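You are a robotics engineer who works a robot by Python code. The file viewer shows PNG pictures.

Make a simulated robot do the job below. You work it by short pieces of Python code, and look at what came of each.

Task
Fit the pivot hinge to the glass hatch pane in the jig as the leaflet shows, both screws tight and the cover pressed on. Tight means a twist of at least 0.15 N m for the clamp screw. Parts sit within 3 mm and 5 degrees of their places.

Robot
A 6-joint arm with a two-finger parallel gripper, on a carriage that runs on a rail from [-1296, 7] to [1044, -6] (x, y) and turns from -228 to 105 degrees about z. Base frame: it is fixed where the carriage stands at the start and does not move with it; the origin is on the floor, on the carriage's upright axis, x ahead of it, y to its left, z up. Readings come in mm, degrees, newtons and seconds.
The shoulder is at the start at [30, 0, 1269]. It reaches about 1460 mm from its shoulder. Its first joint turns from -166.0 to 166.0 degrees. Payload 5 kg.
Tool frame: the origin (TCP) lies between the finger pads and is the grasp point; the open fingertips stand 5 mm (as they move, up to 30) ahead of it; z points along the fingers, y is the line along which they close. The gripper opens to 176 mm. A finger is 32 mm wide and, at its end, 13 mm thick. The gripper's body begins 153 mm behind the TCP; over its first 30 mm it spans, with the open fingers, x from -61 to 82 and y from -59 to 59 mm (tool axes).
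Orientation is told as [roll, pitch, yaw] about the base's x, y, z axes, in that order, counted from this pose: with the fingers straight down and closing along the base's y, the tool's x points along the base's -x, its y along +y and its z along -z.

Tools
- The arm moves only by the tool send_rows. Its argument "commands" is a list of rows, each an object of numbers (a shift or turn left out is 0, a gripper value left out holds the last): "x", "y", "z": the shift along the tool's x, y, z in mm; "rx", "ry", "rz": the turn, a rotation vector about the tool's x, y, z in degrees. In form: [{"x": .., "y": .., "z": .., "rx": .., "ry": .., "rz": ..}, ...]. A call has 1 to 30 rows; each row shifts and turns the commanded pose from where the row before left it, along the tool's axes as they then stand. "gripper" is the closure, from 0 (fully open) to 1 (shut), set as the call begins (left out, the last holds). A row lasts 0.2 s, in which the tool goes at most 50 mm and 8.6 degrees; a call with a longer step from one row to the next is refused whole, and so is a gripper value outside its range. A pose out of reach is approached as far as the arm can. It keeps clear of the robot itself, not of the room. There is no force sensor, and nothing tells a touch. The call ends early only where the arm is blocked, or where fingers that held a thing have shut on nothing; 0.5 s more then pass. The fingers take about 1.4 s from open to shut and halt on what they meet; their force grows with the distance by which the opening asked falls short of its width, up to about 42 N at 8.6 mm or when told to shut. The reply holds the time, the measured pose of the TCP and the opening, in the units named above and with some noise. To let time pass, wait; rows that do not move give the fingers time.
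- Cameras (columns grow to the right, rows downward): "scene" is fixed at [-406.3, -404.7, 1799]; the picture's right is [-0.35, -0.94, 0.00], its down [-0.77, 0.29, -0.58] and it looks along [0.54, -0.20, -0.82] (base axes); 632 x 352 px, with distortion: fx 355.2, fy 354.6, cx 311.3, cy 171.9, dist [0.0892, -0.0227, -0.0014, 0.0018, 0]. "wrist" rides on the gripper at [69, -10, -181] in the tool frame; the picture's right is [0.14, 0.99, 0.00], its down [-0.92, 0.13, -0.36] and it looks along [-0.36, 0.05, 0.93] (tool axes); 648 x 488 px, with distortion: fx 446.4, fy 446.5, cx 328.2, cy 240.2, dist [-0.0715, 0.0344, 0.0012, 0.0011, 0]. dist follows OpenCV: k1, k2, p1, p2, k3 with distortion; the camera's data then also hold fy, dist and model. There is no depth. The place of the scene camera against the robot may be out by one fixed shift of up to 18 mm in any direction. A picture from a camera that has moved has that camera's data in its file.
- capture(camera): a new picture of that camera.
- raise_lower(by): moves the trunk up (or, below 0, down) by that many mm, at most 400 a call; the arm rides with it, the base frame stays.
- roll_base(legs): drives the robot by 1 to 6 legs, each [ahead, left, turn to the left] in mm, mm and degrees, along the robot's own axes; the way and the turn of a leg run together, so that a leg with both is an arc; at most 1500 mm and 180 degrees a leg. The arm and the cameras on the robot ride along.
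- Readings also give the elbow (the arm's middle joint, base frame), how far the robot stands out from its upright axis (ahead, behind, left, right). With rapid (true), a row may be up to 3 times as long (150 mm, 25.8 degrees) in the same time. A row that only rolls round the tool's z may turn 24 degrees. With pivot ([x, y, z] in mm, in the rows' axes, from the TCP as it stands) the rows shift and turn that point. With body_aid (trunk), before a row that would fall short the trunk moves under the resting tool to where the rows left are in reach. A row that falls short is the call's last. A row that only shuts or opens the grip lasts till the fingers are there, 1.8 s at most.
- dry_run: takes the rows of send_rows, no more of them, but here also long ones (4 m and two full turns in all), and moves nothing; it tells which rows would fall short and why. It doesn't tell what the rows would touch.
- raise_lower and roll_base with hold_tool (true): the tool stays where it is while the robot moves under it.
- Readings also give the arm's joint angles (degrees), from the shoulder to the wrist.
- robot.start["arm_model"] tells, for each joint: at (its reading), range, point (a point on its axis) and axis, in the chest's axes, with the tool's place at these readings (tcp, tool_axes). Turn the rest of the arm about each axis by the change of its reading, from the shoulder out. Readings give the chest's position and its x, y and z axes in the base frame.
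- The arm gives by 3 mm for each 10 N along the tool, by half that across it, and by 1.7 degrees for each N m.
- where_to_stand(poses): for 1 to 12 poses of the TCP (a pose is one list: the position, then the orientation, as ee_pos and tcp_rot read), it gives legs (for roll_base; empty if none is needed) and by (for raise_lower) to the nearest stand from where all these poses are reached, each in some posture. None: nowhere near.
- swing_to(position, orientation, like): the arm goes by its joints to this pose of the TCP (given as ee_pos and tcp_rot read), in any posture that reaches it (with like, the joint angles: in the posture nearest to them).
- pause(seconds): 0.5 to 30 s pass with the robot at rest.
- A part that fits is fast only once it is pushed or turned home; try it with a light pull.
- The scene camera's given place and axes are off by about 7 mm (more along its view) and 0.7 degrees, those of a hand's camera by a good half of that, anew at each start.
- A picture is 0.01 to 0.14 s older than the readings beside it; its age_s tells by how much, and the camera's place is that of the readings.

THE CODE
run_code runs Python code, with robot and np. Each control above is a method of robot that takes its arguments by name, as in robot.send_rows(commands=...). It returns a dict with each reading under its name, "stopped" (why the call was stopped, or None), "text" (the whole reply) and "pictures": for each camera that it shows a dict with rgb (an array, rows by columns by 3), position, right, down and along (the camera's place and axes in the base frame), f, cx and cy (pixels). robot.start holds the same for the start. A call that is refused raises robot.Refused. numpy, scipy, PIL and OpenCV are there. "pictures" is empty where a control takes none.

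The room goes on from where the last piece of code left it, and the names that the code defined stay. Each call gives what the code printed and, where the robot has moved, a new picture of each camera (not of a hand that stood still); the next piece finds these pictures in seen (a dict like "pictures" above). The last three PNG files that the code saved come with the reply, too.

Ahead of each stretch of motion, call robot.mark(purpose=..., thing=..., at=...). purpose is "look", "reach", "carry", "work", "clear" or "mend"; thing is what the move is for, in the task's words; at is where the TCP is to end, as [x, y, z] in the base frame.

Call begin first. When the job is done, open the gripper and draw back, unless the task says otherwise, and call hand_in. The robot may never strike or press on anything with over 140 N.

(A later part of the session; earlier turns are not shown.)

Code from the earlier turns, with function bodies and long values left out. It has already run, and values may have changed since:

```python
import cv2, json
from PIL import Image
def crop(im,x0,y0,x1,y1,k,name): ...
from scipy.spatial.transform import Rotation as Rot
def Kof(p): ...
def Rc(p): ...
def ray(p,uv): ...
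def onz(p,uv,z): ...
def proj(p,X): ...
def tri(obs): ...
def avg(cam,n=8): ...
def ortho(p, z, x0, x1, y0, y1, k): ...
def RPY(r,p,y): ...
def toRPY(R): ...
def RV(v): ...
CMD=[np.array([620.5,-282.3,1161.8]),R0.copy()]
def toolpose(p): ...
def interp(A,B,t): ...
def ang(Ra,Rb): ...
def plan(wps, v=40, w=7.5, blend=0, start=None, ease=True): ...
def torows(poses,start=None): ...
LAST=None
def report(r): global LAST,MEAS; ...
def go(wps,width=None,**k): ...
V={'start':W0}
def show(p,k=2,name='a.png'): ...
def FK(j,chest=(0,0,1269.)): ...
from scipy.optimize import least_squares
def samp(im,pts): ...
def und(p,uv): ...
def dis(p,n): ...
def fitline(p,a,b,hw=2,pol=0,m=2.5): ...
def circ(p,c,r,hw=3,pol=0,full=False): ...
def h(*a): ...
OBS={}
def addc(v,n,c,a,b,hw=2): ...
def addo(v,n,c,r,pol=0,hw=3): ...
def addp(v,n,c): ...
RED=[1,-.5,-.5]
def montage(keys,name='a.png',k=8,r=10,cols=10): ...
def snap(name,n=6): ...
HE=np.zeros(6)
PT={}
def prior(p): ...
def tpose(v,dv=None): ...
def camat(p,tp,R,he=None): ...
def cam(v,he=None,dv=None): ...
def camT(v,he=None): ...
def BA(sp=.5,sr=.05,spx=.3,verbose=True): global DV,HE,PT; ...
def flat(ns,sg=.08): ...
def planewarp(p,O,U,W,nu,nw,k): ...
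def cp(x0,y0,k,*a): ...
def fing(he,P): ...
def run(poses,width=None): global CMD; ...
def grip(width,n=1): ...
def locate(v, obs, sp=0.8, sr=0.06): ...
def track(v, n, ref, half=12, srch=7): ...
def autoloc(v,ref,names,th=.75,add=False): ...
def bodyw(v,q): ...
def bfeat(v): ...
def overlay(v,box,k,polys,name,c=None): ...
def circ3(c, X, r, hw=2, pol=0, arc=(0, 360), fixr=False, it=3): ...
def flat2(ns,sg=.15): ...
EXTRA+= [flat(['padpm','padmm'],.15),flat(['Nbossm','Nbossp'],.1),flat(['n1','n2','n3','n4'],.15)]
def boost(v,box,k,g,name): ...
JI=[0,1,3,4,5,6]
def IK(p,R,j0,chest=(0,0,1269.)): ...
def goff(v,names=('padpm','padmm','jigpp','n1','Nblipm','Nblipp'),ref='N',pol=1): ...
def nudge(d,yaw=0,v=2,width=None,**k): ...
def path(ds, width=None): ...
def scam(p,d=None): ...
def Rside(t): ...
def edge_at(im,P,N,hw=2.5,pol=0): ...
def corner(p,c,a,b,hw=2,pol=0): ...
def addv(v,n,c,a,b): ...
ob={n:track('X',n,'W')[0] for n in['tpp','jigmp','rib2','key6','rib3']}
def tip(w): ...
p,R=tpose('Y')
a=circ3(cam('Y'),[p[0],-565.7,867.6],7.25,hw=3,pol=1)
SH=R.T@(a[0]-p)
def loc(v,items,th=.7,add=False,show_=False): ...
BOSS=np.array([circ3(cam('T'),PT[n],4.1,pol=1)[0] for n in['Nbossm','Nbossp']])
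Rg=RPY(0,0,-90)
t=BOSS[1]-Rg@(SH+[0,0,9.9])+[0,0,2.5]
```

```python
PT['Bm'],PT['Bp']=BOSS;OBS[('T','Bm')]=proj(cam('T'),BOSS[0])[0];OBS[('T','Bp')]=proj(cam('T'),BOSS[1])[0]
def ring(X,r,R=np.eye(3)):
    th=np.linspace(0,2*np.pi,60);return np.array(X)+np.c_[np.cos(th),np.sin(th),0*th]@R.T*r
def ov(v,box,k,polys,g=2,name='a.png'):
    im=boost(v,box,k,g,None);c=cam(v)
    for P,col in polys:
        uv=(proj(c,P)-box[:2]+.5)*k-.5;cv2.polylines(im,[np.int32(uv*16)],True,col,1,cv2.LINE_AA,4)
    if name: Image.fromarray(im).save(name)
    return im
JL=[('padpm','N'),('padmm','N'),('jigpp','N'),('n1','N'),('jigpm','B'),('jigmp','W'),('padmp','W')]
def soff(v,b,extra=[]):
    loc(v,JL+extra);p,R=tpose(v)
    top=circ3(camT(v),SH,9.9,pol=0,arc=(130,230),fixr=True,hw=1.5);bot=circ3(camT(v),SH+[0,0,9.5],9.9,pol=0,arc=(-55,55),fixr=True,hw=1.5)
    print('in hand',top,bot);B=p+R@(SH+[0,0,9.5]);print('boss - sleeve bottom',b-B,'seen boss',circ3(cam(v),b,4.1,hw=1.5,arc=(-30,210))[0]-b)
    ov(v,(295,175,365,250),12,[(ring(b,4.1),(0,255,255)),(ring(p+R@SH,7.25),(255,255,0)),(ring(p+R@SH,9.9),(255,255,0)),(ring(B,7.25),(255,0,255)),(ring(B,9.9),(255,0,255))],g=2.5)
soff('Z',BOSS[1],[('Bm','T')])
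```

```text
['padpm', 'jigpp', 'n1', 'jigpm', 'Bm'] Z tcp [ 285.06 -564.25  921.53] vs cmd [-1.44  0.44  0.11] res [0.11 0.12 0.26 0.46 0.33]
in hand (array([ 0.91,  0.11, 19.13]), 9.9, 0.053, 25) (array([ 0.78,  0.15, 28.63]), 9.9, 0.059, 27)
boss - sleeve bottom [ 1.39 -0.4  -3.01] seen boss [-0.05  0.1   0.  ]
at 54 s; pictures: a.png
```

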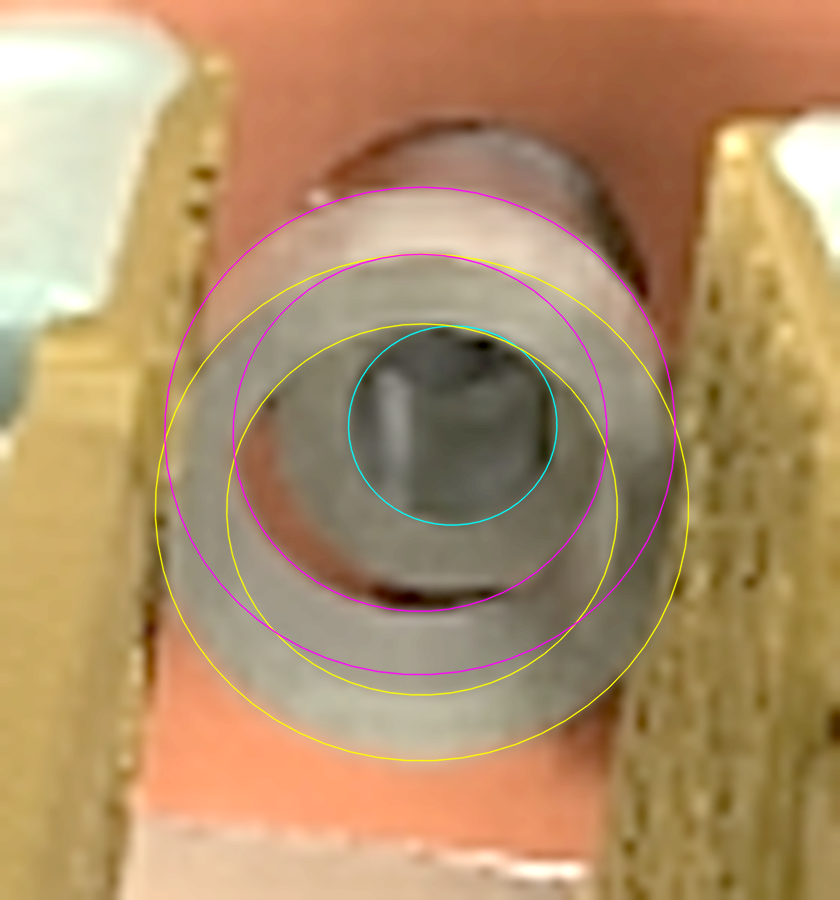

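```python
r=nudge([.6,-.2,-1.9],v=1)
snap('Z1',10);soff('Z1',BOSS[1],[('Bm','T')])
```

```text
t 55.4 stop None grip 18.7 | cmd [ 287.1  -564.88  919.53] [  0.   0. -90.] | cam-cmd [0.44 1.24 1.47] [ 0.09 -0.02 -0.18] | ee-cmd [ 0.2  -0.52 -0.93] | j [65.5, 33.8, 0.0, 123.4, 0.0, 22.9, 24.7]
['jigpp', 'n1', 'jigpm', 'Bm'] Z1 tcp [ 288.18 -565.39  920.27] vs cmd [ 1.08 -0.5   0.75] res [0.27 0.27 0.23 0.04]
in hand (array([ 0.93,  0.09, 19.13]), 9.9, 0.013, 25) (array([ 0.85,  0.04, 28.63]), 9.9, 0.039, 27)
boss - sleeve bottom [-1.7   0.67 -1.75] seen boss [0.   0.03 0.  ]
at 55 s; pictures: scene, wrist, a.png
```

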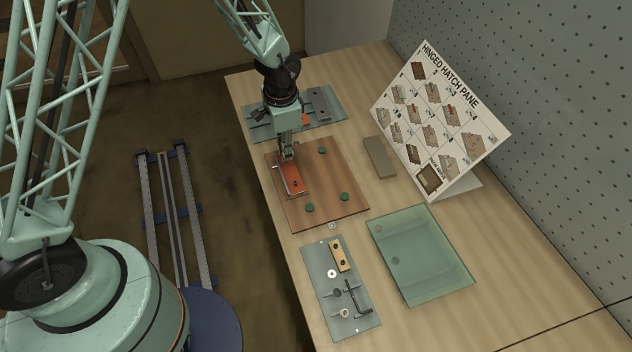

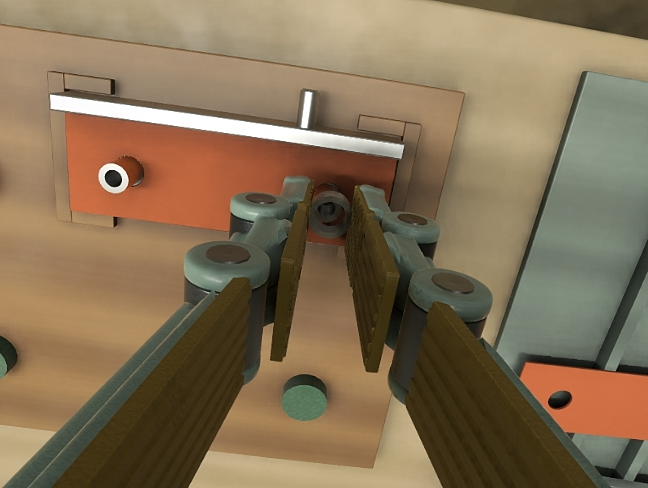

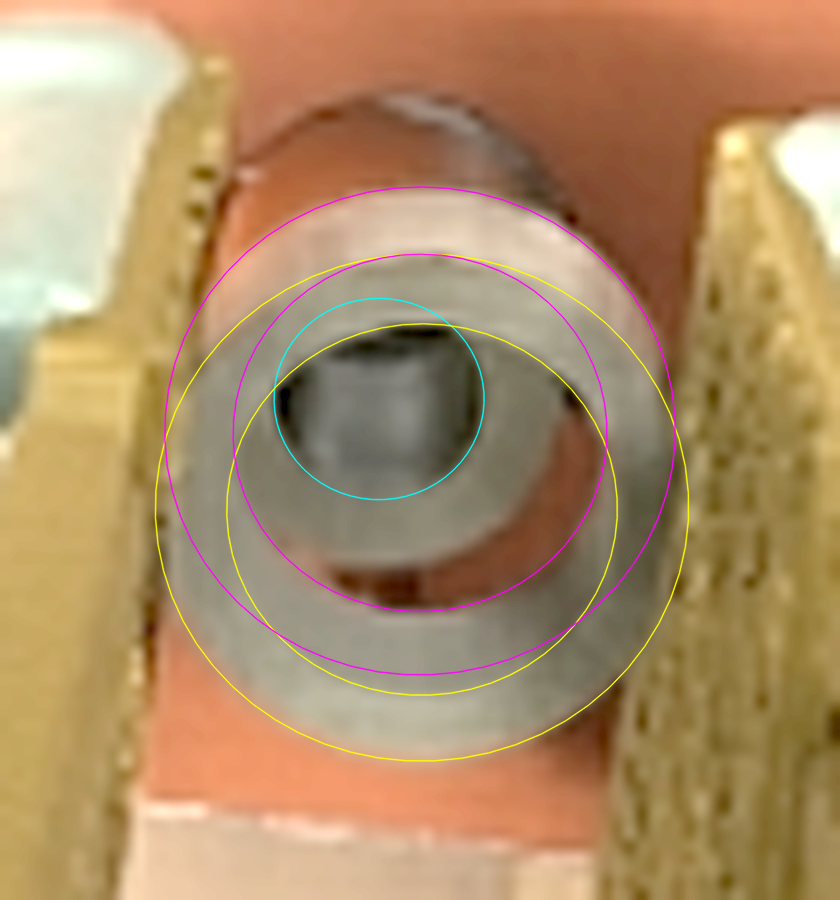

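```python
r=nudge([-.7,.3,-.8],v=.6)
snap('Z2',10);soff('Z2',BOSS[1],[('Bm','T')])
```

```text
t 56.4 stop None grip 18.7 | cmd [ 286.4  -564.58  918.73] [  0.   0. -90.] | cam-cmd [0.57 0.45 0.39] [-0.02  0.04 -0.34] | ee-cmd [ 0.9  -0.32  0.37] | j [65.5, 33.8, 0.0, 123.7, 0.1, 22.5, 24.6]
['jigpp', 'n1', 'jigpm', 'Bm'] Z2 tcp [ 287.67 -564.02  918.72] vs cmd [ 1.27  0.56 -0.01] res [0.1  0.1  0.42 0.21]
in hand (array([ 0.9 ,  0.13, 19.13]), 9.9, 0.059, 25) (array([ 0.83,  0.09, 28.63]), 9.9, 0.006, 28)
boss - sleeve bottom [-1.15 -0.66 -0.19] seen boss [-0.16  0.02  0.  ]
at 56 s; pictures: scene, wrist, a.png
```

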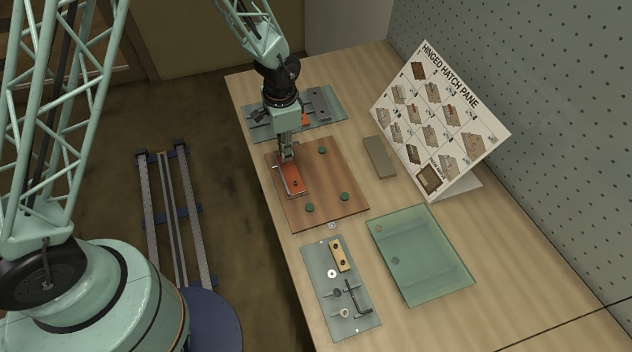

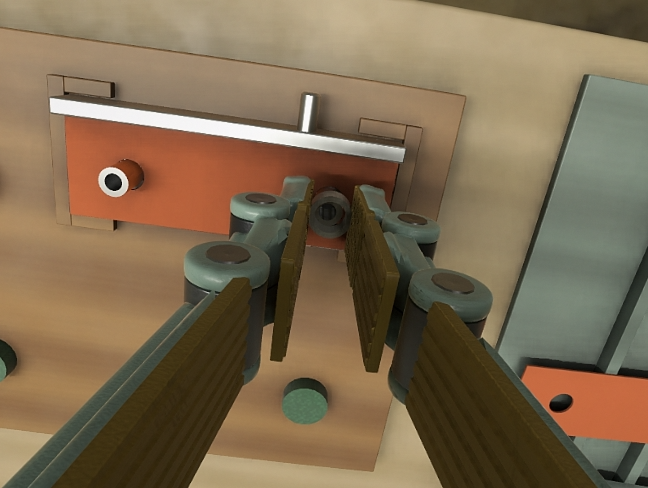

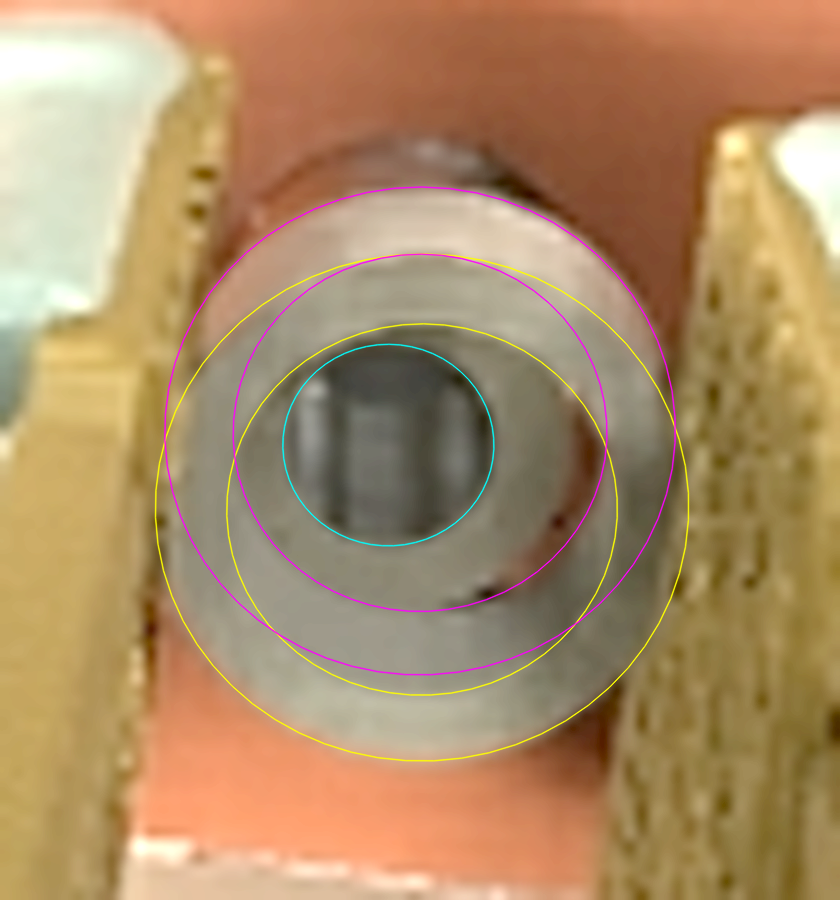

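```python
r=path([(-.4,-.4,-.1),(-.6,-.5,-.4),(-.6,-.5,-.8)])
snap('Z3',10);soff('Z3',BOSS[1],[('Bm','T')])
```

```text
t 57.4 stop None grip 18.7 | cmd [ 285.8  -565.08  917.93] [  0.   0. -90.] | cam-cmd [-0.29  0.55  0.64] [ 0.1   0.07 -0.24] | ee-cmd [1.   0.28 0.77] | j [65.5, 33.9, 0.0, 123.6, 0.0, 22.6, 24.6]
['jigpp', 'n1', 'jigpm', 'Bm'] Z3 tcp [ 287.13 -564.92  918.01] vs cmd [1.34 0.16 0.08] res [0.17 0.11 0.26 0.03]
in hand (array([ 0.89,  0.12, 19.13]), 9.9, 0.053, 25) (array([ 0.81,  0.11, 28.63]), 9.9, 0.004, 28)
boss - sleeve bottom [-0.61  0.2   0.52] seen boss [0.1  0.14 0.  ]
at 57 s; pictures: scene, wrist, a.png
```

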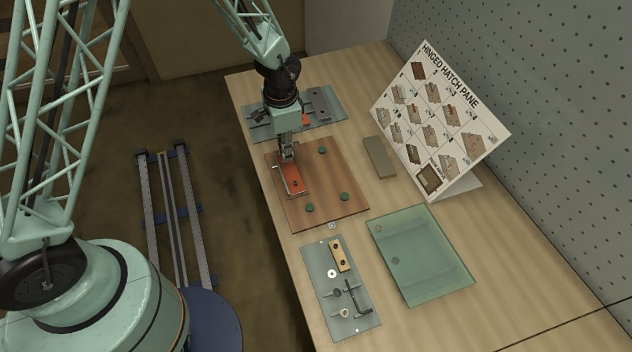

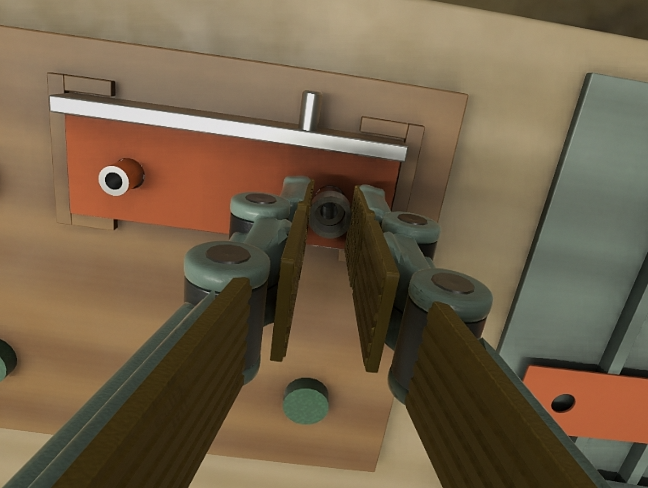

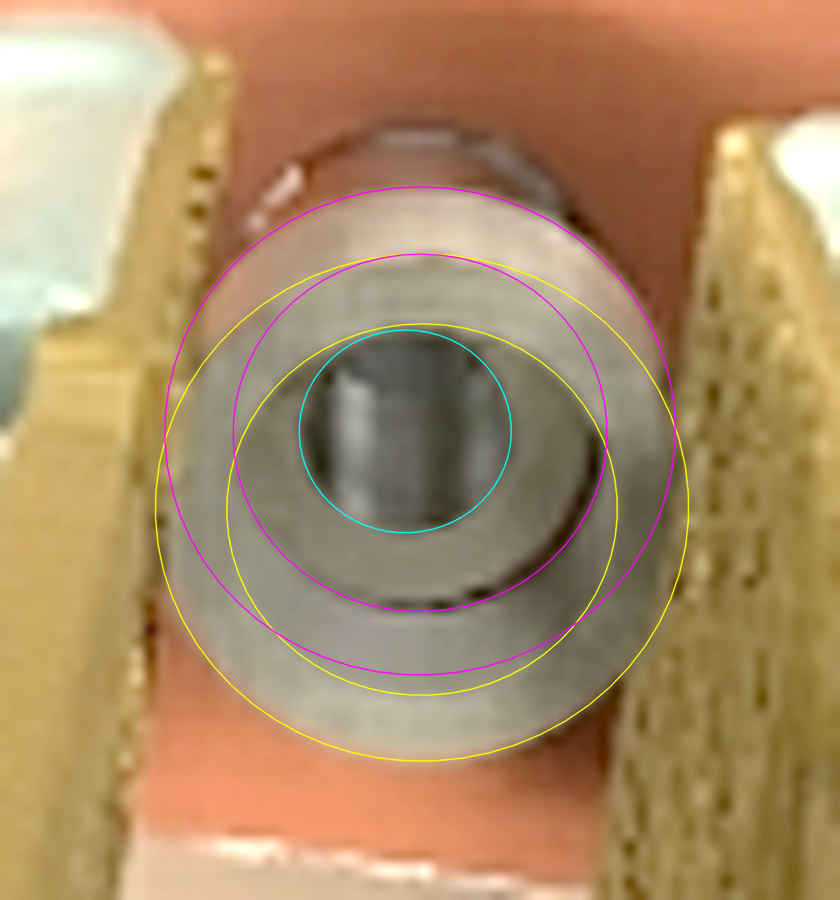

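```python
r=path([(-.35,.2,-.3),(-.45,.25,-1),(-.45,.25,-1.8),(-.45,.25,-2.5)])
snap('Z4',10);soff('Z4',BOSS[1],[('Bm','T')])
```

```text
t 58.5 stop None grip 18.7 | cmd [ 285.35 -564.83  915.43] [  0.   0. -90.] | cam-cmd [1.51 0.45 0.51] [-0.02 -0.09 -0.18] | ee-cmd [0.15 0.23 0.87] | j [65.7, 34.0, 0.0, 123.7, 0.1, 22.3, 24.4]
['padpm', 'jigpp', 'n1', 'jigpm', 'Bm'] Z4 tcp [ 285.93 -564.77  916.49] vs cmd [0.58 0.07 1.06] res [0.3  0.13 0.23 0.25 0.11]
in hand (array([ 0.88,  0.13, 19.13]), 9.9, 0.057, 25) (array([ 0.84,  0.14, 28.63]), 9.9, 0.046, 27)
boss - sleeve bottom [0.52 0.09 2.04] seen boss [-0.14  0.63  0.  ]
at 59 s; pictures: scene, wrist, a.png
```

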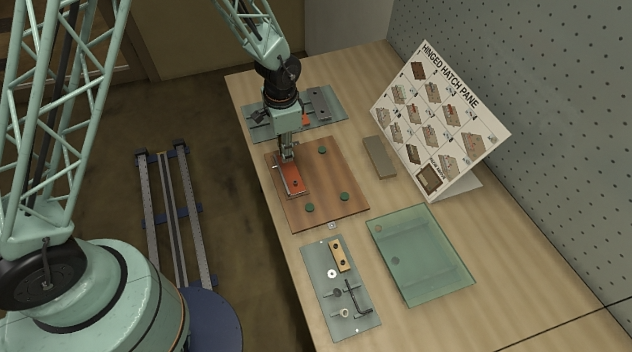

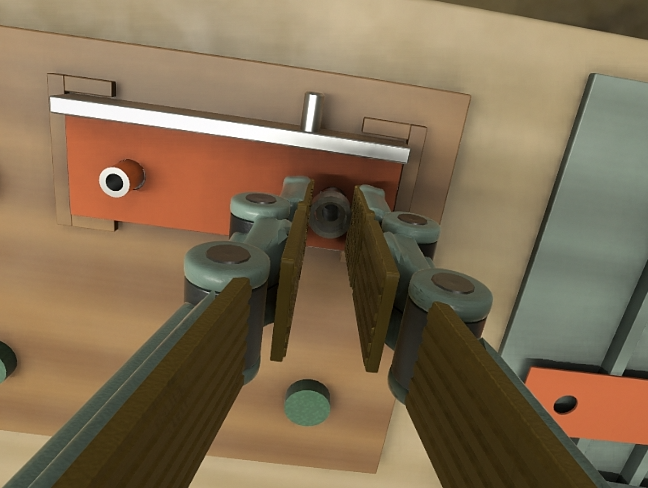

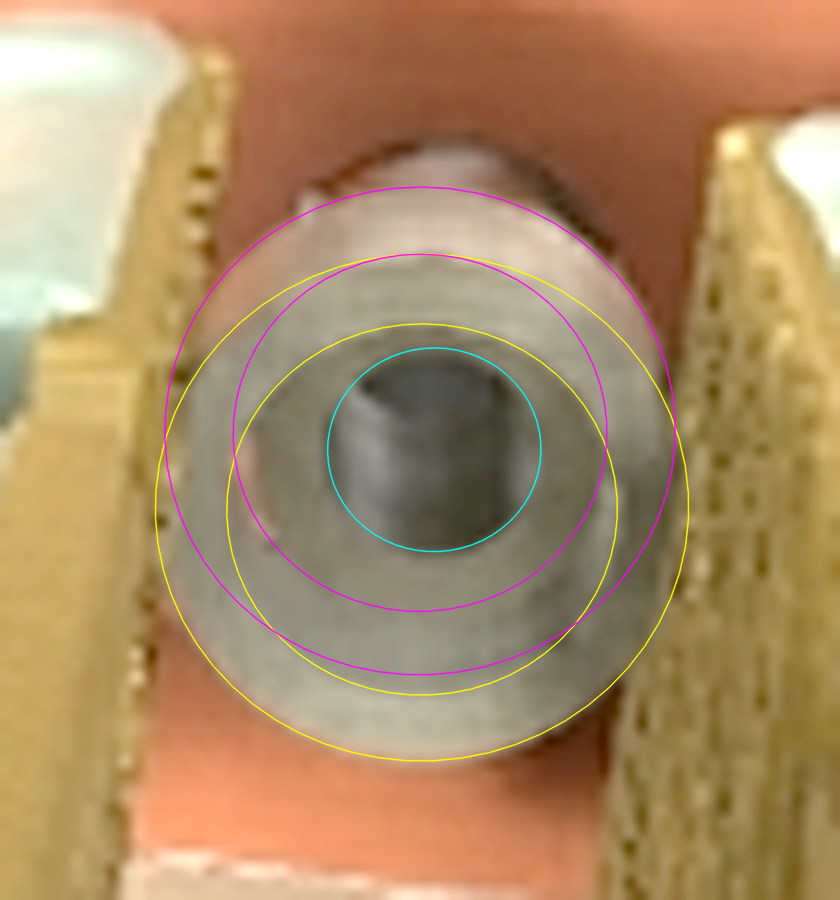

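```python
r=nudge([.6,0,-13.2],v=3.5)
snap('Z5',10);soff('Z5',BOSS[1],[('Bm','T')])
```

```text
t 60.0 stop None grip 18.5 | cmd [ 285.95 -564.83  902.23] [  0.   0. -90.] | cam-cmd [-1.25 -0.06  0.95] [ 0.01  0.04 -0.23] | ee-cmd [-0.65 -0.27  0.57] | j [65.6, 35.2, 0.0, 123.9, 0.0, 20.9, 24.5]
['padpm', 'jigpp', 'n1', 'Bm'] Z5 tcp [ 286.17 -565.01  903.02] vs cmd [ 0.22 -0.17  0.79] res [0.2  0.06 0.11 0.04]
in hand (array([ 1.42, -0.18, 19.13]), 9.9, 0.075, 23) (array([ 1.13,  0.09, 28.63]), 9.9, 0.052, 28)
boss - sleeve bottom [ 0.34  0.33 15.51] seen boss [-0.01 -0.29  0.  ]
at 60 s; pictures: scene, wrist, a.png
```

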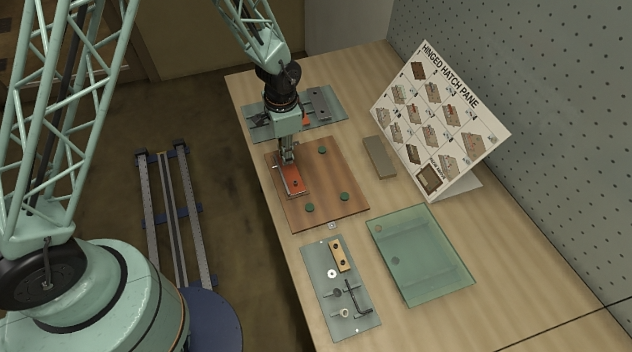

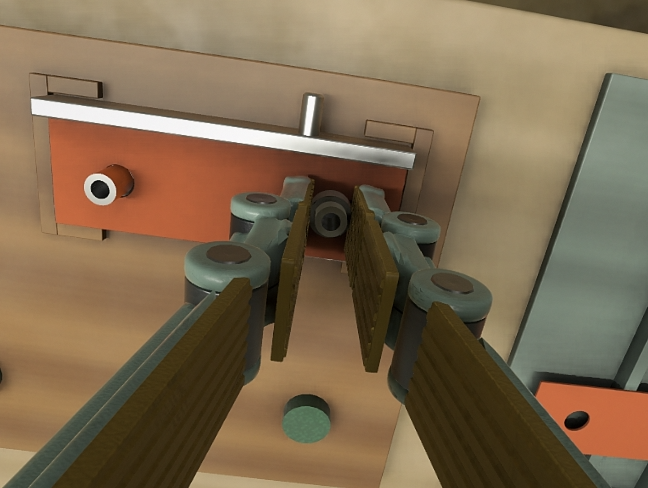

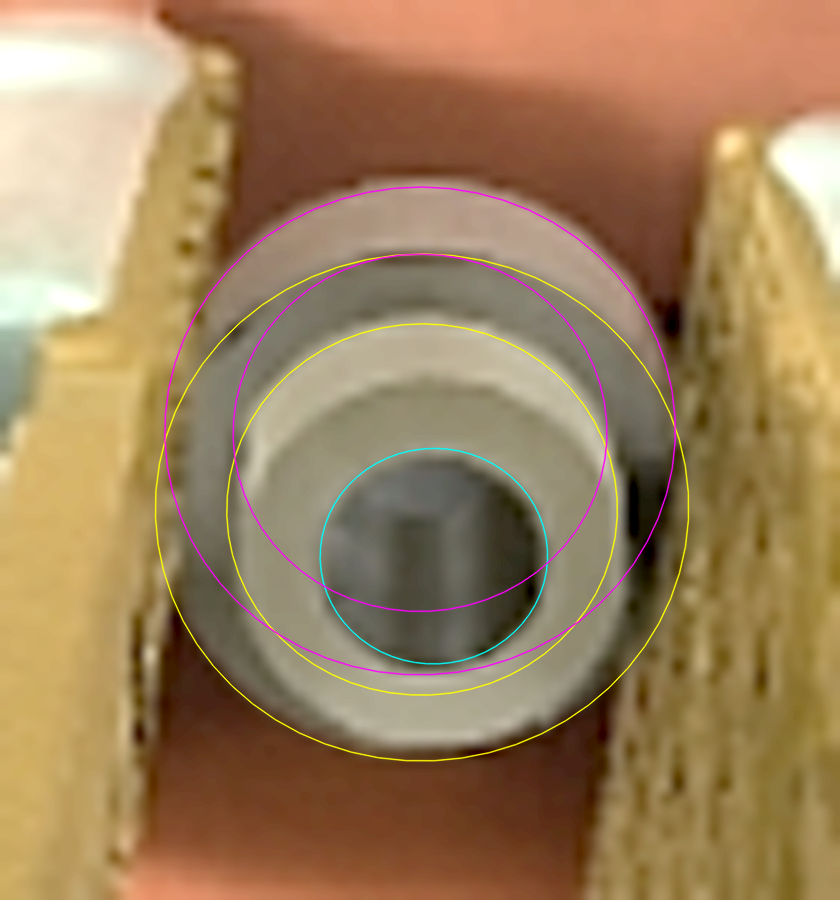

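```python
def axR(n):
    n=np.array(n,float)/np.linalg.norm(n);a=np.cross([0,0,1.],n);s_=np.linalg.norm(a)
    return np.eye(3) if s_<1e-9 else Rot.from_rotvec(a/s_*np.arctan2(s_,n[2])).as_matrix()
def fitcyl(specs,X,n,hws=(3,2,1.5,1.25)):
    # specs: (camera, radius, axial offset, polarity, arc)
    x=np.r_[X,n[0]/n[2],n[1]/n[2]]
    for hw in hws:
        R=axR([x[3],x[4],1]);data=[]
        for c,r,dz,pol,arc in specs:
            th=np.radians(np.concatenate([np.arange(a,b,5.) for a,b in np.reshape(arc,(-1,2))]));D=np.c_[np.cos(th),np.sin(th),0*th]@R.T;T=np.c_[-np.sin(th),np.cos(th),0*th]@R.T;C=x[:3]+R[:,2]*dz
            P=proj(c,C+D*r);t=proj(c,C+D*r+T*.01)-P;nn=np.c_[t[:,1],-t[:,0]];nn/=np.linalg.norm(nn,axis=1)[:,None];nn*=np.sign(((proj(c,C+D*(r+.1))-P)*nn).sum(1))[:,None]
            ok=(P>4).all(1)&(P[:,0]<c['rgb'].shape[1]-4)&(P[:,1]<c['rgb'].shape[0]-4)
            E,w=edge_at(c['rgb'],P[ok],nn[ok],hw,pol);data.append((c['position'],np.array([ray(c,e)[1] for e in E]),r,dz))
        def f(x):
            n=np.array([x[3],x[4],1]);n/=np.linalg.norm(n);out=[]
            for o,d,r,dz in data:
                C=x[:3]+n*dz;Q=o+d*(((C-o)@n)/(d@n))[:,None];out.append(np.linalg.norm(Q-C,axis=1)-r)
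            return np.concatenate(out)
        o=least_squares(f,x,loss='cauchy',f_scale=.15);x=o.x
    n=np.array([x[3],x[4],1]);n/=np.linalg.norm(n)
    print('centre',x[:3],'axis',n.round(3),'tilt %.1f az %.1f'%(np.degrees(np.arccos(n[2])),np.degrees(np.arctan2(n[1],n[0]))),'res %.3f'%np.median(np.abs(o.fun)),len(o.fun));return x[:3],n
X0=tri([(cam('U'),cp(155,45,6,(222,425))),(cam('V'),h((230,235))[0]),(cam('W'),h((18,287))[0])]);print(X0)
A_=(0,360)
SL2,SN2=fitcyl([(cam(v),r_,0,pol,A_) for v in 'UVW' for r_,pol in((7.23,1),(9.87,-1))],X0[0],[-.3,-.3,.9])
X0=tri([(cam('U'),cp(155,45,6,(742,462))),(cam('V'),h((382,258))[0]),(cam('W'),h((252,318))[0]),(cam('X'),h((207,343))[0])]);print(X0)
WA2,WN2=fitcyl([(cam(v),r_,0,pol,a) for v in 'UVWX' for r_,pol,a in((4.15,0,A_),(12,0,(130,330)))],X0[0],[-.1,-.35,.9])
Image.fromarray(np.hstack([ov(v,(x,y,x+130,y+110),5,[(ring(SL2,9.9,axR(SN2)),(255,0,255)),(ring(SL2-9.6*SN2,9.9,axR(SN2)),(0,0,255)),(ring(WA2,12,axR(WN2)),(255,0,255)),(ring(WA2,4.15,axR(WN2)),(255,0,255))],g=1,name=None) for v,x,y in[('U',172,45),('V',95,55),('W',0,85)]])).save('a.png')
for v,uv in [('U',cp(155,45,6,(350,358))),('W',h((80,264))[0]),('X',h((22,283))[0])]: print(onz(cam(v),uv,865.3))
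```

```text
(array([-216.44, -556.92,  870.94]), array([0.05, 0.06, 0.03]))
centre [-216.67 -557.21  870.13] axis [-0.43 -0.38  0.82] tilt 34.9 az -138.9 res 0.106 379
(array([-163.12, -559.13,  863.94]), array([0.12, 0.25, 0.18, 0.02]))
centre [-162.85 -559.43  864.59] axis [-0.02 -0.39  0.92] tilt 23.1 az -92.7 res 0.120 427
[-204.23 -550.06  865.3 ]
[-204.42 -550.75  865.3 ]
[-203.15 -550.6   865.3 ]
at 60 s; pictures: a.png
```

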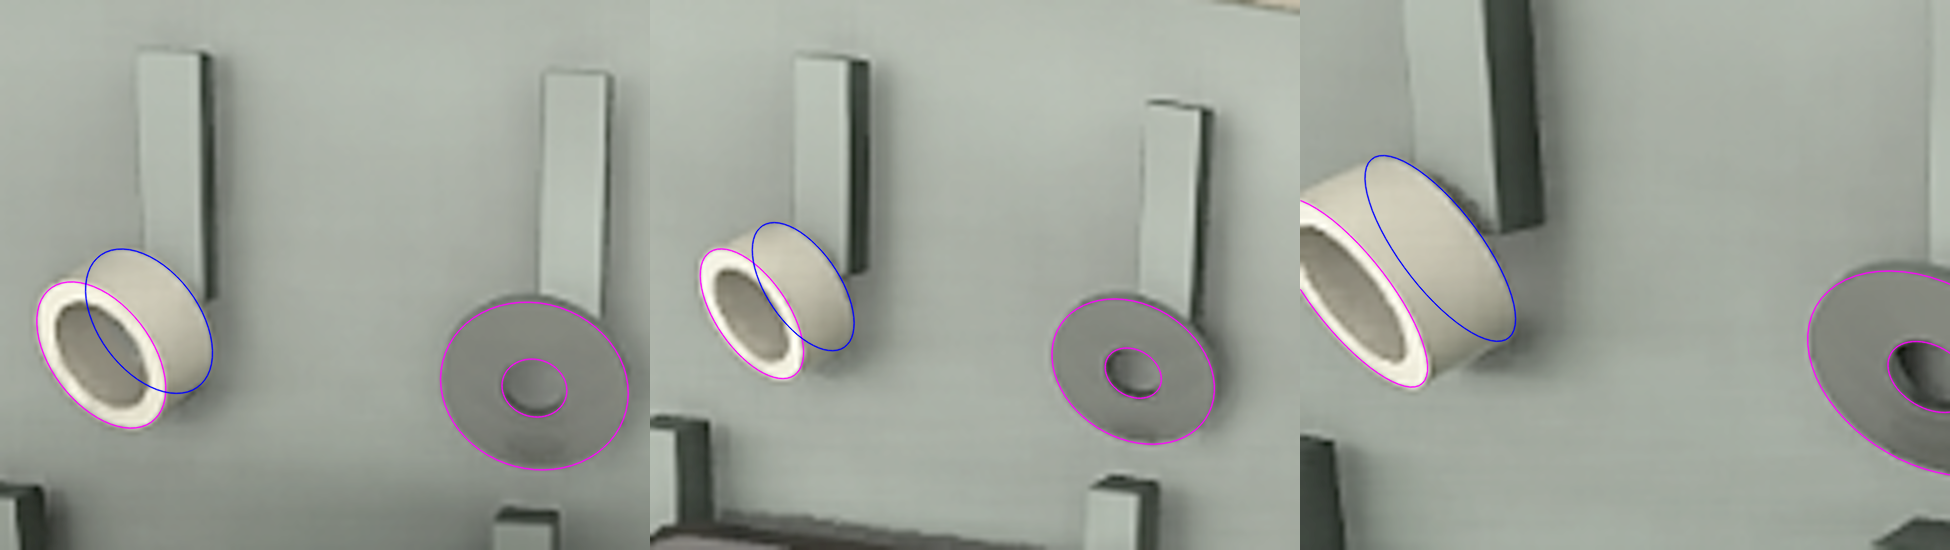

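```python
def Ralong(n,xhint):
    z=-np.array(n,float)/np.linalg.norm(n);x=np.array(xhint,float);x=x-z*(x@z);x/=np.linalg.norm(x);return np.c_[x,np.cross(z,x),z]
Rs=Ralong(SN2,[-SN2[0],-SN2[1],0]);G2=SL2+[0,0,.5]-Rs@[-5.5,0,20.8];print(toRPY(Rs),G2,IK(G2,Rs,[113,40,0,120,0,20,0],(0,0,1154)))
robot.mark(purpose='clear',thing='first sleeve',at=[286,-565,935])
r=path([(0,0,0),(0,0,.5),(0,0,3),(0,0,14),(0,0,30)],width=30)
snap('Z6',8)
robot.mark(purpose='reach',thing='second sleeve',at=G2.round().tolist())
P=plan([((286,-565,960),CMD[1]),(G2-Rs[:,2]*90,Rs),(G2-Rs[:,2]*22,Rs)],v=40,blend=30)
print(robot.dry_run(commands=torows(P))['text'])
j=LAST['joint angles']
for p,R in P:
    x=IK(p,R,j,(0,0,1154));j=np.array(j,float);j[JI]=x;print(x)
show(V['Z6'])
```

```text
[   0.     34.92 -138.91] [-222.24 -562.07  890.83] [119.95  48.77 101.11  11.94  64.05  10.45]
t 61.7 stop None grip 30.4 | cmd [ 285.95 -564.83  932.23] [  0.   0. -90.] | cam-cmd [ 0.6  -1.08  1.55] [-0.06 -0.04 -0.22] | ee-cmd [ 2.35 -0.87 -0.53] | j [65.5, 32.6, 0.0, 123.3, 0.0, 24.0, 24.6]
every row is in reach
[ 65.69  31.2  123.01   0.05  25.81  24.32]
[ 69.14  30.2  123.01   3.11  28.21  20.77]
[ 73.48  30.22 123.07   6.22  30.09  16.97]
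[ 77.86  30.45 122.77   8.58  32.32  13.85]
[ 82.23  30.87 122.11  10.26  34.84  11.4 ]
[ 86.54  31.5  121.1   11.36  37.63   9.57]
[ 90.77  32.31 119.71  11.99  40.64   8.28]
[ 94.88  33.32 117.98  12.27  43.86   7.47]
[ 98.85  34.5  115.89  12.29  47.26   7.07]
[102.65  35.85 113.46  12.13  50.82   7.03]
[106.28  37.37 110.69  11.87  54.54   7.3 ]
[109.73  39.04 107.59  11.55  58.41   7.85]
[113.01  40.87 104.16  11.22  62.43   8.64]
[116.1   42.85 100.39  10.91  66.59   9.64]
[119.03  44.98  96.29  10.65  70.9   10.86]
[120.75  47.16  95.67  10.87  71.05  11.49]
[120.41  47.78  98.1   11.29  68.02  11.07]
[120.24  48.13  99.27  11.53  66.51  10.85]
at 62 s; pictures: scene, wrist, a.png
```

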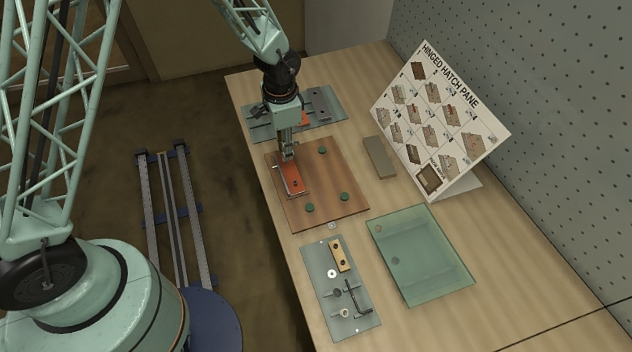

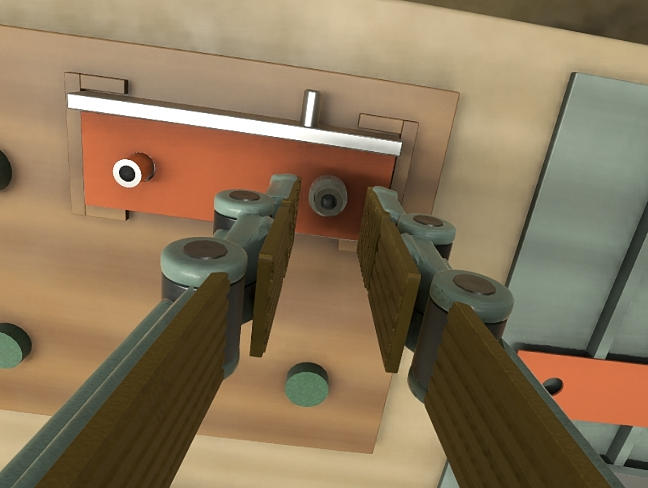

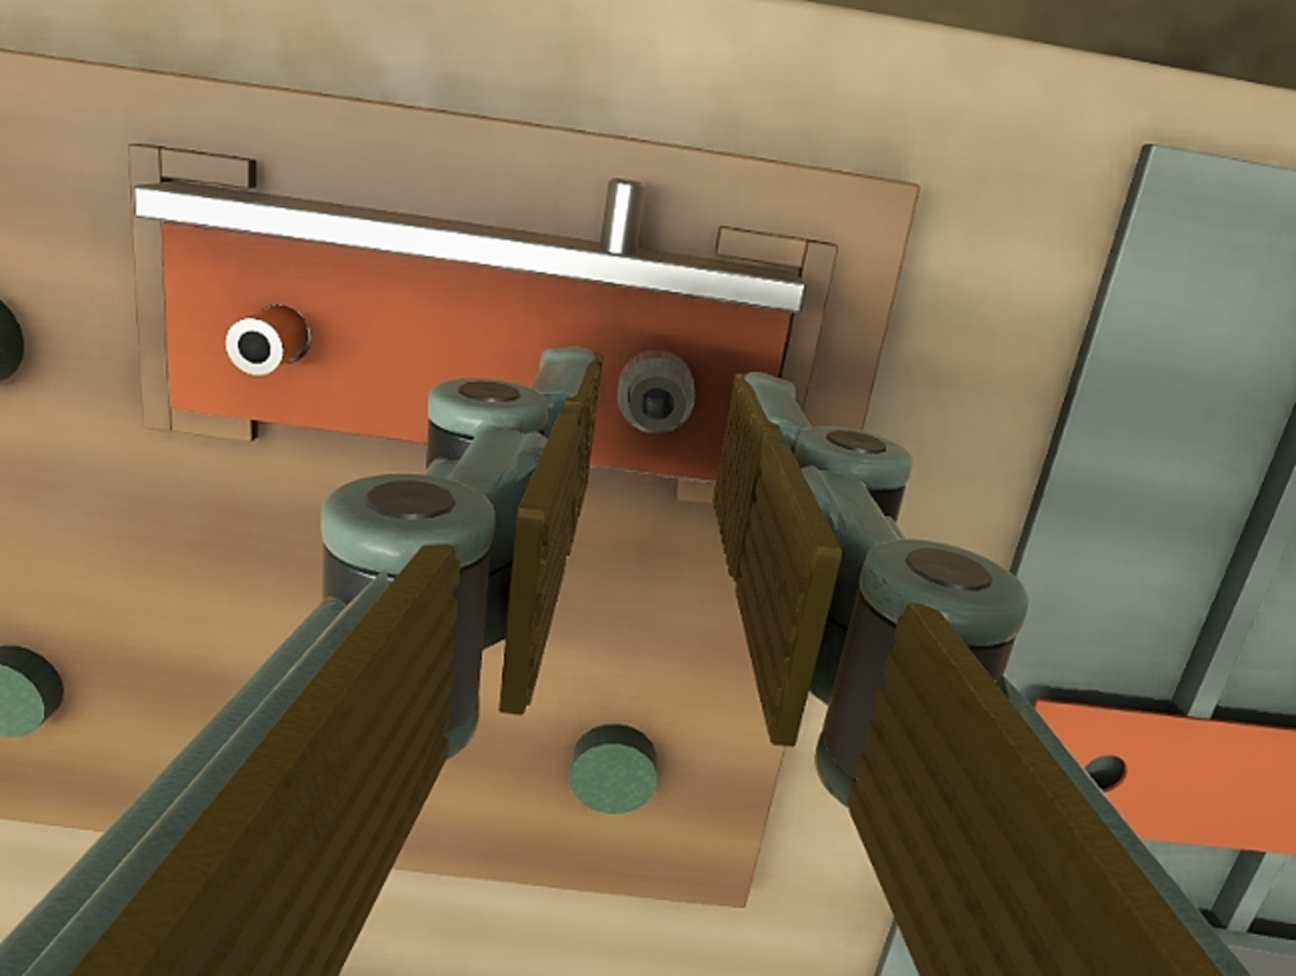

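```python
r=run(P)
show(snap('a1',10))
```

```text
t 65.8 stop None grip 30.4 | cmd [-231.73 -570.35  908.87] [   0.     34.92 -138.91] | cam-cmd [ 2.25  0.05 -2.07] [ 0.03 -0.01 -0.14] | ee-cmd [ 0.63 -0.95 -2.17] | j [120.2, 48.2, 0.0, 99.4, 11.7, 66.3, 10.8]
at 66 s; pictures: scene, wrist, a.png
```

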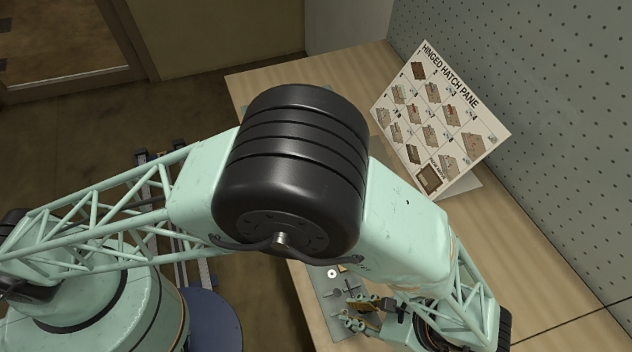

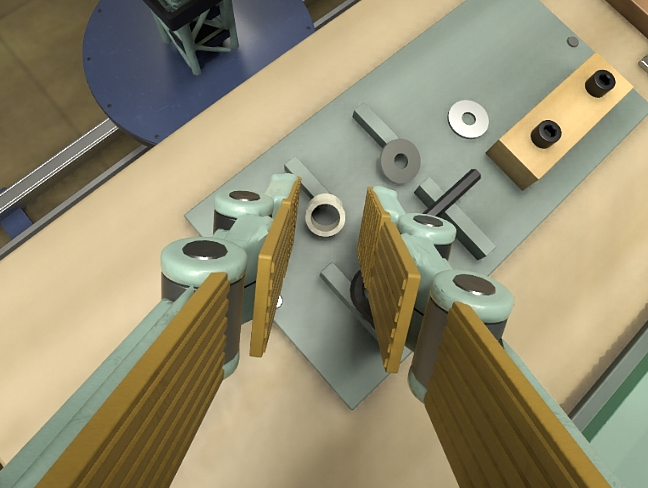

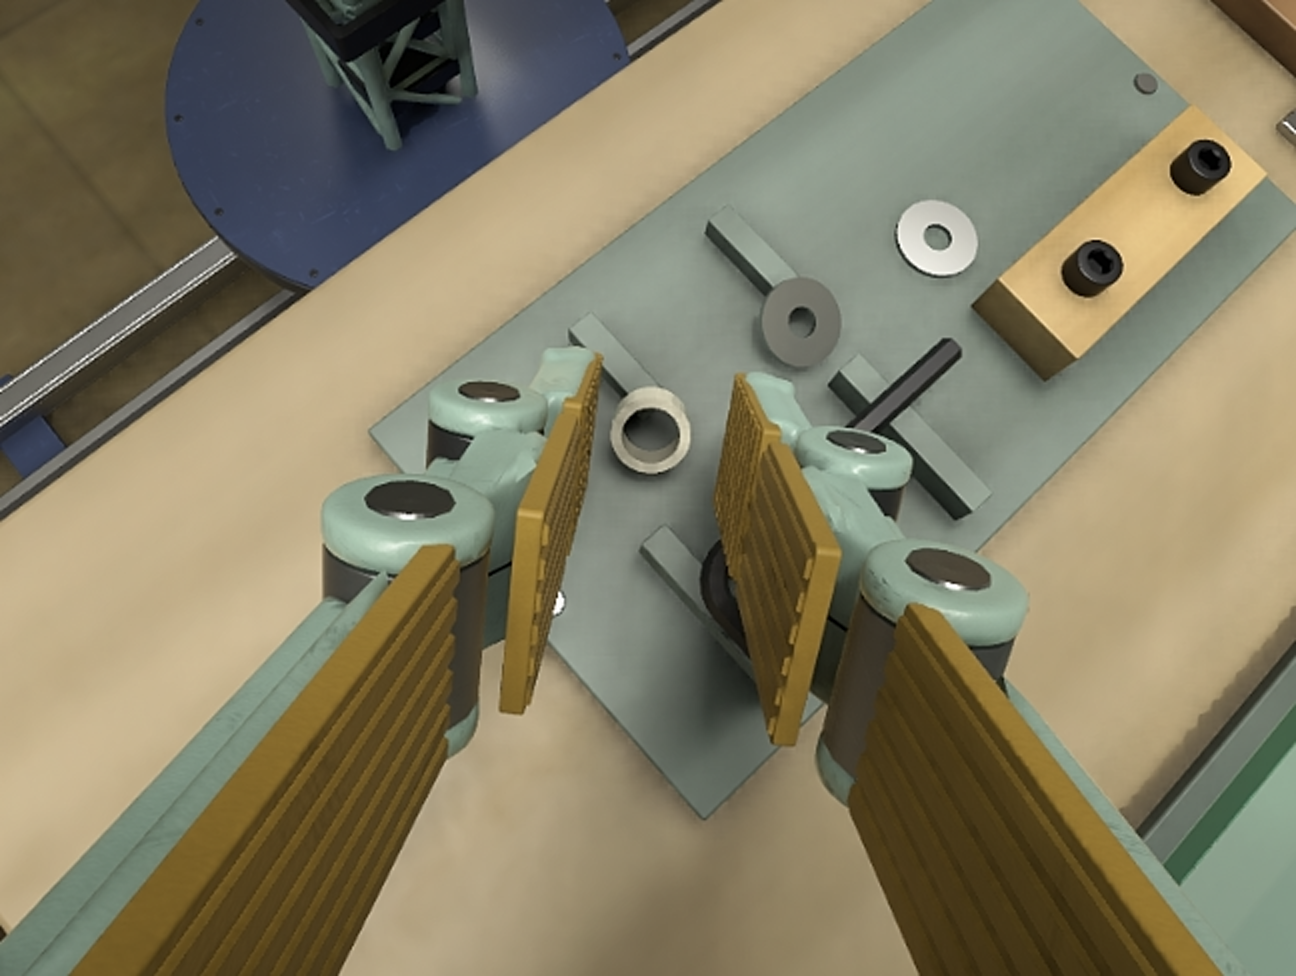

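```python
addv('a1','tmp',(369,432),(900,29),(400,468));addv('a1','tmm',(705,819),(556,648),(815,712));addo('a1','s2',(1146,83),11,hw=2);addo('a1','w1',(937,237),13,pol=1,hw=2)
addp('a1','rib1',(571,333));addp('a1','rib2',(709,222));addp('a1','rib3',(974,514));addp('a1','sc1',(1208,160));addp('a1','sc2',(1100,262));OBS[('U','sc2')]=cp(325,100,7,(353,685))
del OBS[('X','tpp')]
EXTRA.pop();BA(sp=.7,verbose=['a1','U','W','X']);HZ=HE[2];EXTRA.append(lambda he,P:(he[2]-HZ)/.02)
for n in ['tmp','tpp','s2','w1','rib1','rib3','sc1','sc2','key6','jigpp','Nbossm','panepp','paneppb','padpm']:print(n,PT[n])
SL2,SN2=fitcyl([(cam(v),r_,0,pol,A_) for v in ['U','V','W'] for r_,pol in((7.23,1),(9.87,-1))]+[(cam('a1'),7.23,0,1,A_),(cam('a1'),9.87,0,-1,(130,310)),(cam('a1'),9.87,-9.5,-1,(-30,110))],SL2,SN2)
WA2,WN2=fitcyl([(cam(v),r_,0,pol,a) for v in ['U','V','W','X','a1'] for r_,pol,a in((4.15,0,A_),(12,0,(130,330)))],WA2,WN2)
Rs=Ralong(SN2,[-SN2[0],-SN2[1],0]);G2=SL2-Rs@[-5.5,0,20.6];print(toRPY(Rs),G2)
for y in(10,15,28,-10,-15,-28): print(y,[(G2+Rs@[x,y,z]).round(1).tolist() for x,z in[(-16,28.7),(-16,0),(0,28.7),(16,28.7)]])
print('knuckle',G2+Rs@[-18,35,-15])
print('block',[onz(cam('a1'),u,875.5).round(1).tolist() for u in h((998,277),(1078,359),(1268,172),(1189,104))])
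```

```text
HE [-6.23 -0.97 13.59 -0.31  0.06 -0.21] sd [0.31 0.31 1.24 0.04 0.05 0.05] cost 130.2
U [ 0.32 -0.57  0.12  0.08 -0.02 -0.03] vs cam [ 0.06 -0.75  0.16] vs ee [ 0.59 -0.39  0.07] vs cmd [-0.51  1.21  1.57] rms 0.25 [('jigmp', [0.8, -0.5])]
W [-0.59 -0.08  0.3  -0.01  0.01  0.05] vs cam [-0.38 -0.    0.34] vs ee [-0.81 -0.16  0.25] vs cmd [0.39 0.04 0.35] rms 0.21 []
X [-1.06 -0.04 -0.48  0.    0.   -0.  ] vs cam [ 0.35 -0.15 -0.05] vs ee [-2.48  0.06 -0.9 ] vs cmd [ 1.92 -0.24 -0.4 ] rms 0.09 []
a1 [ 0.21  0.33  0.31 -0.01 -0.02  0.02] vs cam [-0.6  -0.17  0.25] vs ee [1.02 0.83 0.36] vs cmd [ 1.65 -0.12 -1.81] rms 0.29 [('rib1', [-1.0, -0.3])]
tmp [-267.4  -505.93  855.27]
tpp [  -8.98 -507.56  855.23]
s2 [ -15.78 -572.04  855.94]
w1 [-111.45 -565.57  858.  ]
rib1 [-211.98 -521.37  862.08]
rib3 [-167.41 -626.06  866.42]
sc1 [ -49.22 -601.51  881.1 ]
sc2 [ -99.35 -601.14  881.87]
key6 [-188.27 -591.74  873.04]
jigpp [ 347.01 -503.59  860.96]
Nbossm [ 186.5  -562.89  887.32]
panepp [ -14.86 -706.86  894.7 ]
paneppb [ -14.42 -707.04  886.04]
padpm [ 290.96 -693.28  870.78]
centre [-216.36 -557.24  868.55] axis [-0.43 -0.38  0.82] tilt 35.1 az -139.1 res 0.123 493
centre [-162.68 -559.56  862.19] axis [-0.03 -0.39  0.92] tilt 22.9 az -93.9 res 0.168 532
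[   0.     35.09 -139.13] [-221.91 -562.04  888.57]
10 [[-212.8, -567.4, 855.9], [-225.3, -578.2, 879.4], [-202.9, -558.8, 865.1], [-193.0, -550.2, 874.3]]
15 [[-209.5, -571.2, 855.9], [-222.0, -582.0, 879.4], [-199.6, -562.6, 865.1], [-189.7, -554.0, 874.3]]
28 [[-201.0, -581.0, 855.9], [-213.5, -591.8, 879.4], [-191.1, -572.4, 865.1], [-181.2, -563.8, 874.3]]
-10 [[-225.9, -552.3, 855.9], [-238.3, -563.0, 879.4], [-216.0, -543.7, 865.1], [-206.1, -535.1, 874.3]]
-15 [[-229.1, -548.5, 855.9], [-241.6, -559.3, 879.4], [-219.2, -539.9, 865.1], [-209.3, -531.3, 874.3]]
-28 [[-237.7, -538.6, 855.9], [-250.1, -549.4, 879.4], [-227.8, -530.1, 865.1], [-217.9, -521.5, 874.3]]
knuckle [-216.66 -603.79  890.49]
block [[-119.7, -586.1, 875.5], [-120.1, -615.7, 875.5], [-31.3, -615.9, 875.5], [-32.8, -586.4, 875.5]]
at 66 s; pictures: none, as the robot has not moved
```

```python
HZ=11.0;BA(sp=.7,verbose=['a1'])
SL2,SN2=fitcyl([(cam(v),r_,0,pol,A_) for v in ['U','V','W'] for r_,pol in((7.23,1),(9.87,-1))]+[(cam('a1'),7.23,0,1,A_),(cam('a1'),9.87,0,-1,(130,310)),(cam('a1'),9.87,-9.5,-1,(-30,110))],SL2+[0,0,2.5],SN2)
WA2,WN2=fitcyl([(cam(v),r_,0,pol,a) for v in ['U','V','W','X','a1'] for r_,pol,a in((4.15,0,A_),(12,0,(130,330)))],WA2+[0,0,2.5],WN2)
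Rs=Ralong(SN2,[-SN2[0],-SN2[1],0]);G2=SL2-Rs@[-7,.5,20.3];print(toRPY(Rs),G2)
e=tpose('a1')[0]-CMD[0]
r=go([(G2-e*.5,Rs)],width=26,v=6)
snap('a2',8);TL=[(n,'a1') for n in['tmp','tmm','w1','rib2','rib3','sc2']];loc('a2',TL);p,R=tpose('a2');print(R.T@(SL2-p))
show(V['a2'])
```

```text
HE [-6.27 -1.02 11.   -0.31  0.09 -0.21] sd [0.32 0.31 0.02 0.04 0.05 0.05] cost 132.2
a1 [ 0.77  1.06  0.65 -0.01 -0.03  0.02] vs cam [-0.04  0.55  0.6 ] vs ee [1.57 1.56 0.71] vs cmd [ 2.21  0.61 -1.47] rms 0.29 [('rib1', [-0.9, -0.3])]
centre [-216.8  -557.34  870.58] axis [-0.43 -0.38  0.82] tilt 35.0 az -138.8 res 0.127 499
centre [-163.03 -559.66  864.29] axis [-0.03 -0.39  0.92] tilt 22.8 az -93.9 res 0.168 532
[   0.     35.01 -138.77] [-221.57 -560.86  891.22]
t 67.4 stop None grip 26.0 | cmd [-222.67 -561.17  891.96] [   0.     35.01 -138.77] | cam-cmd [ 2.14 -0.59 -0.43] [-0.11 -0.02 -0.27] | ee-cmd [ 0.57 -0.23 -0.46] | j [119.9, 48.7, 0.0, 101.3, 12.0, 63.9, 10.4]
['tmp', 'tmm', 'w1', 'rib2', 'rib3', 'sc2'] a2 tcp [-220.07 -560.54  890.81] vs cmd [ 2.6   0.63 -1.15] res [0.11 0.22 0.03 0.11 0.05 0.21]
[-7.84 -0.29 19.2 ]
at 67 s; pictures: scene, wrist, a.png
```

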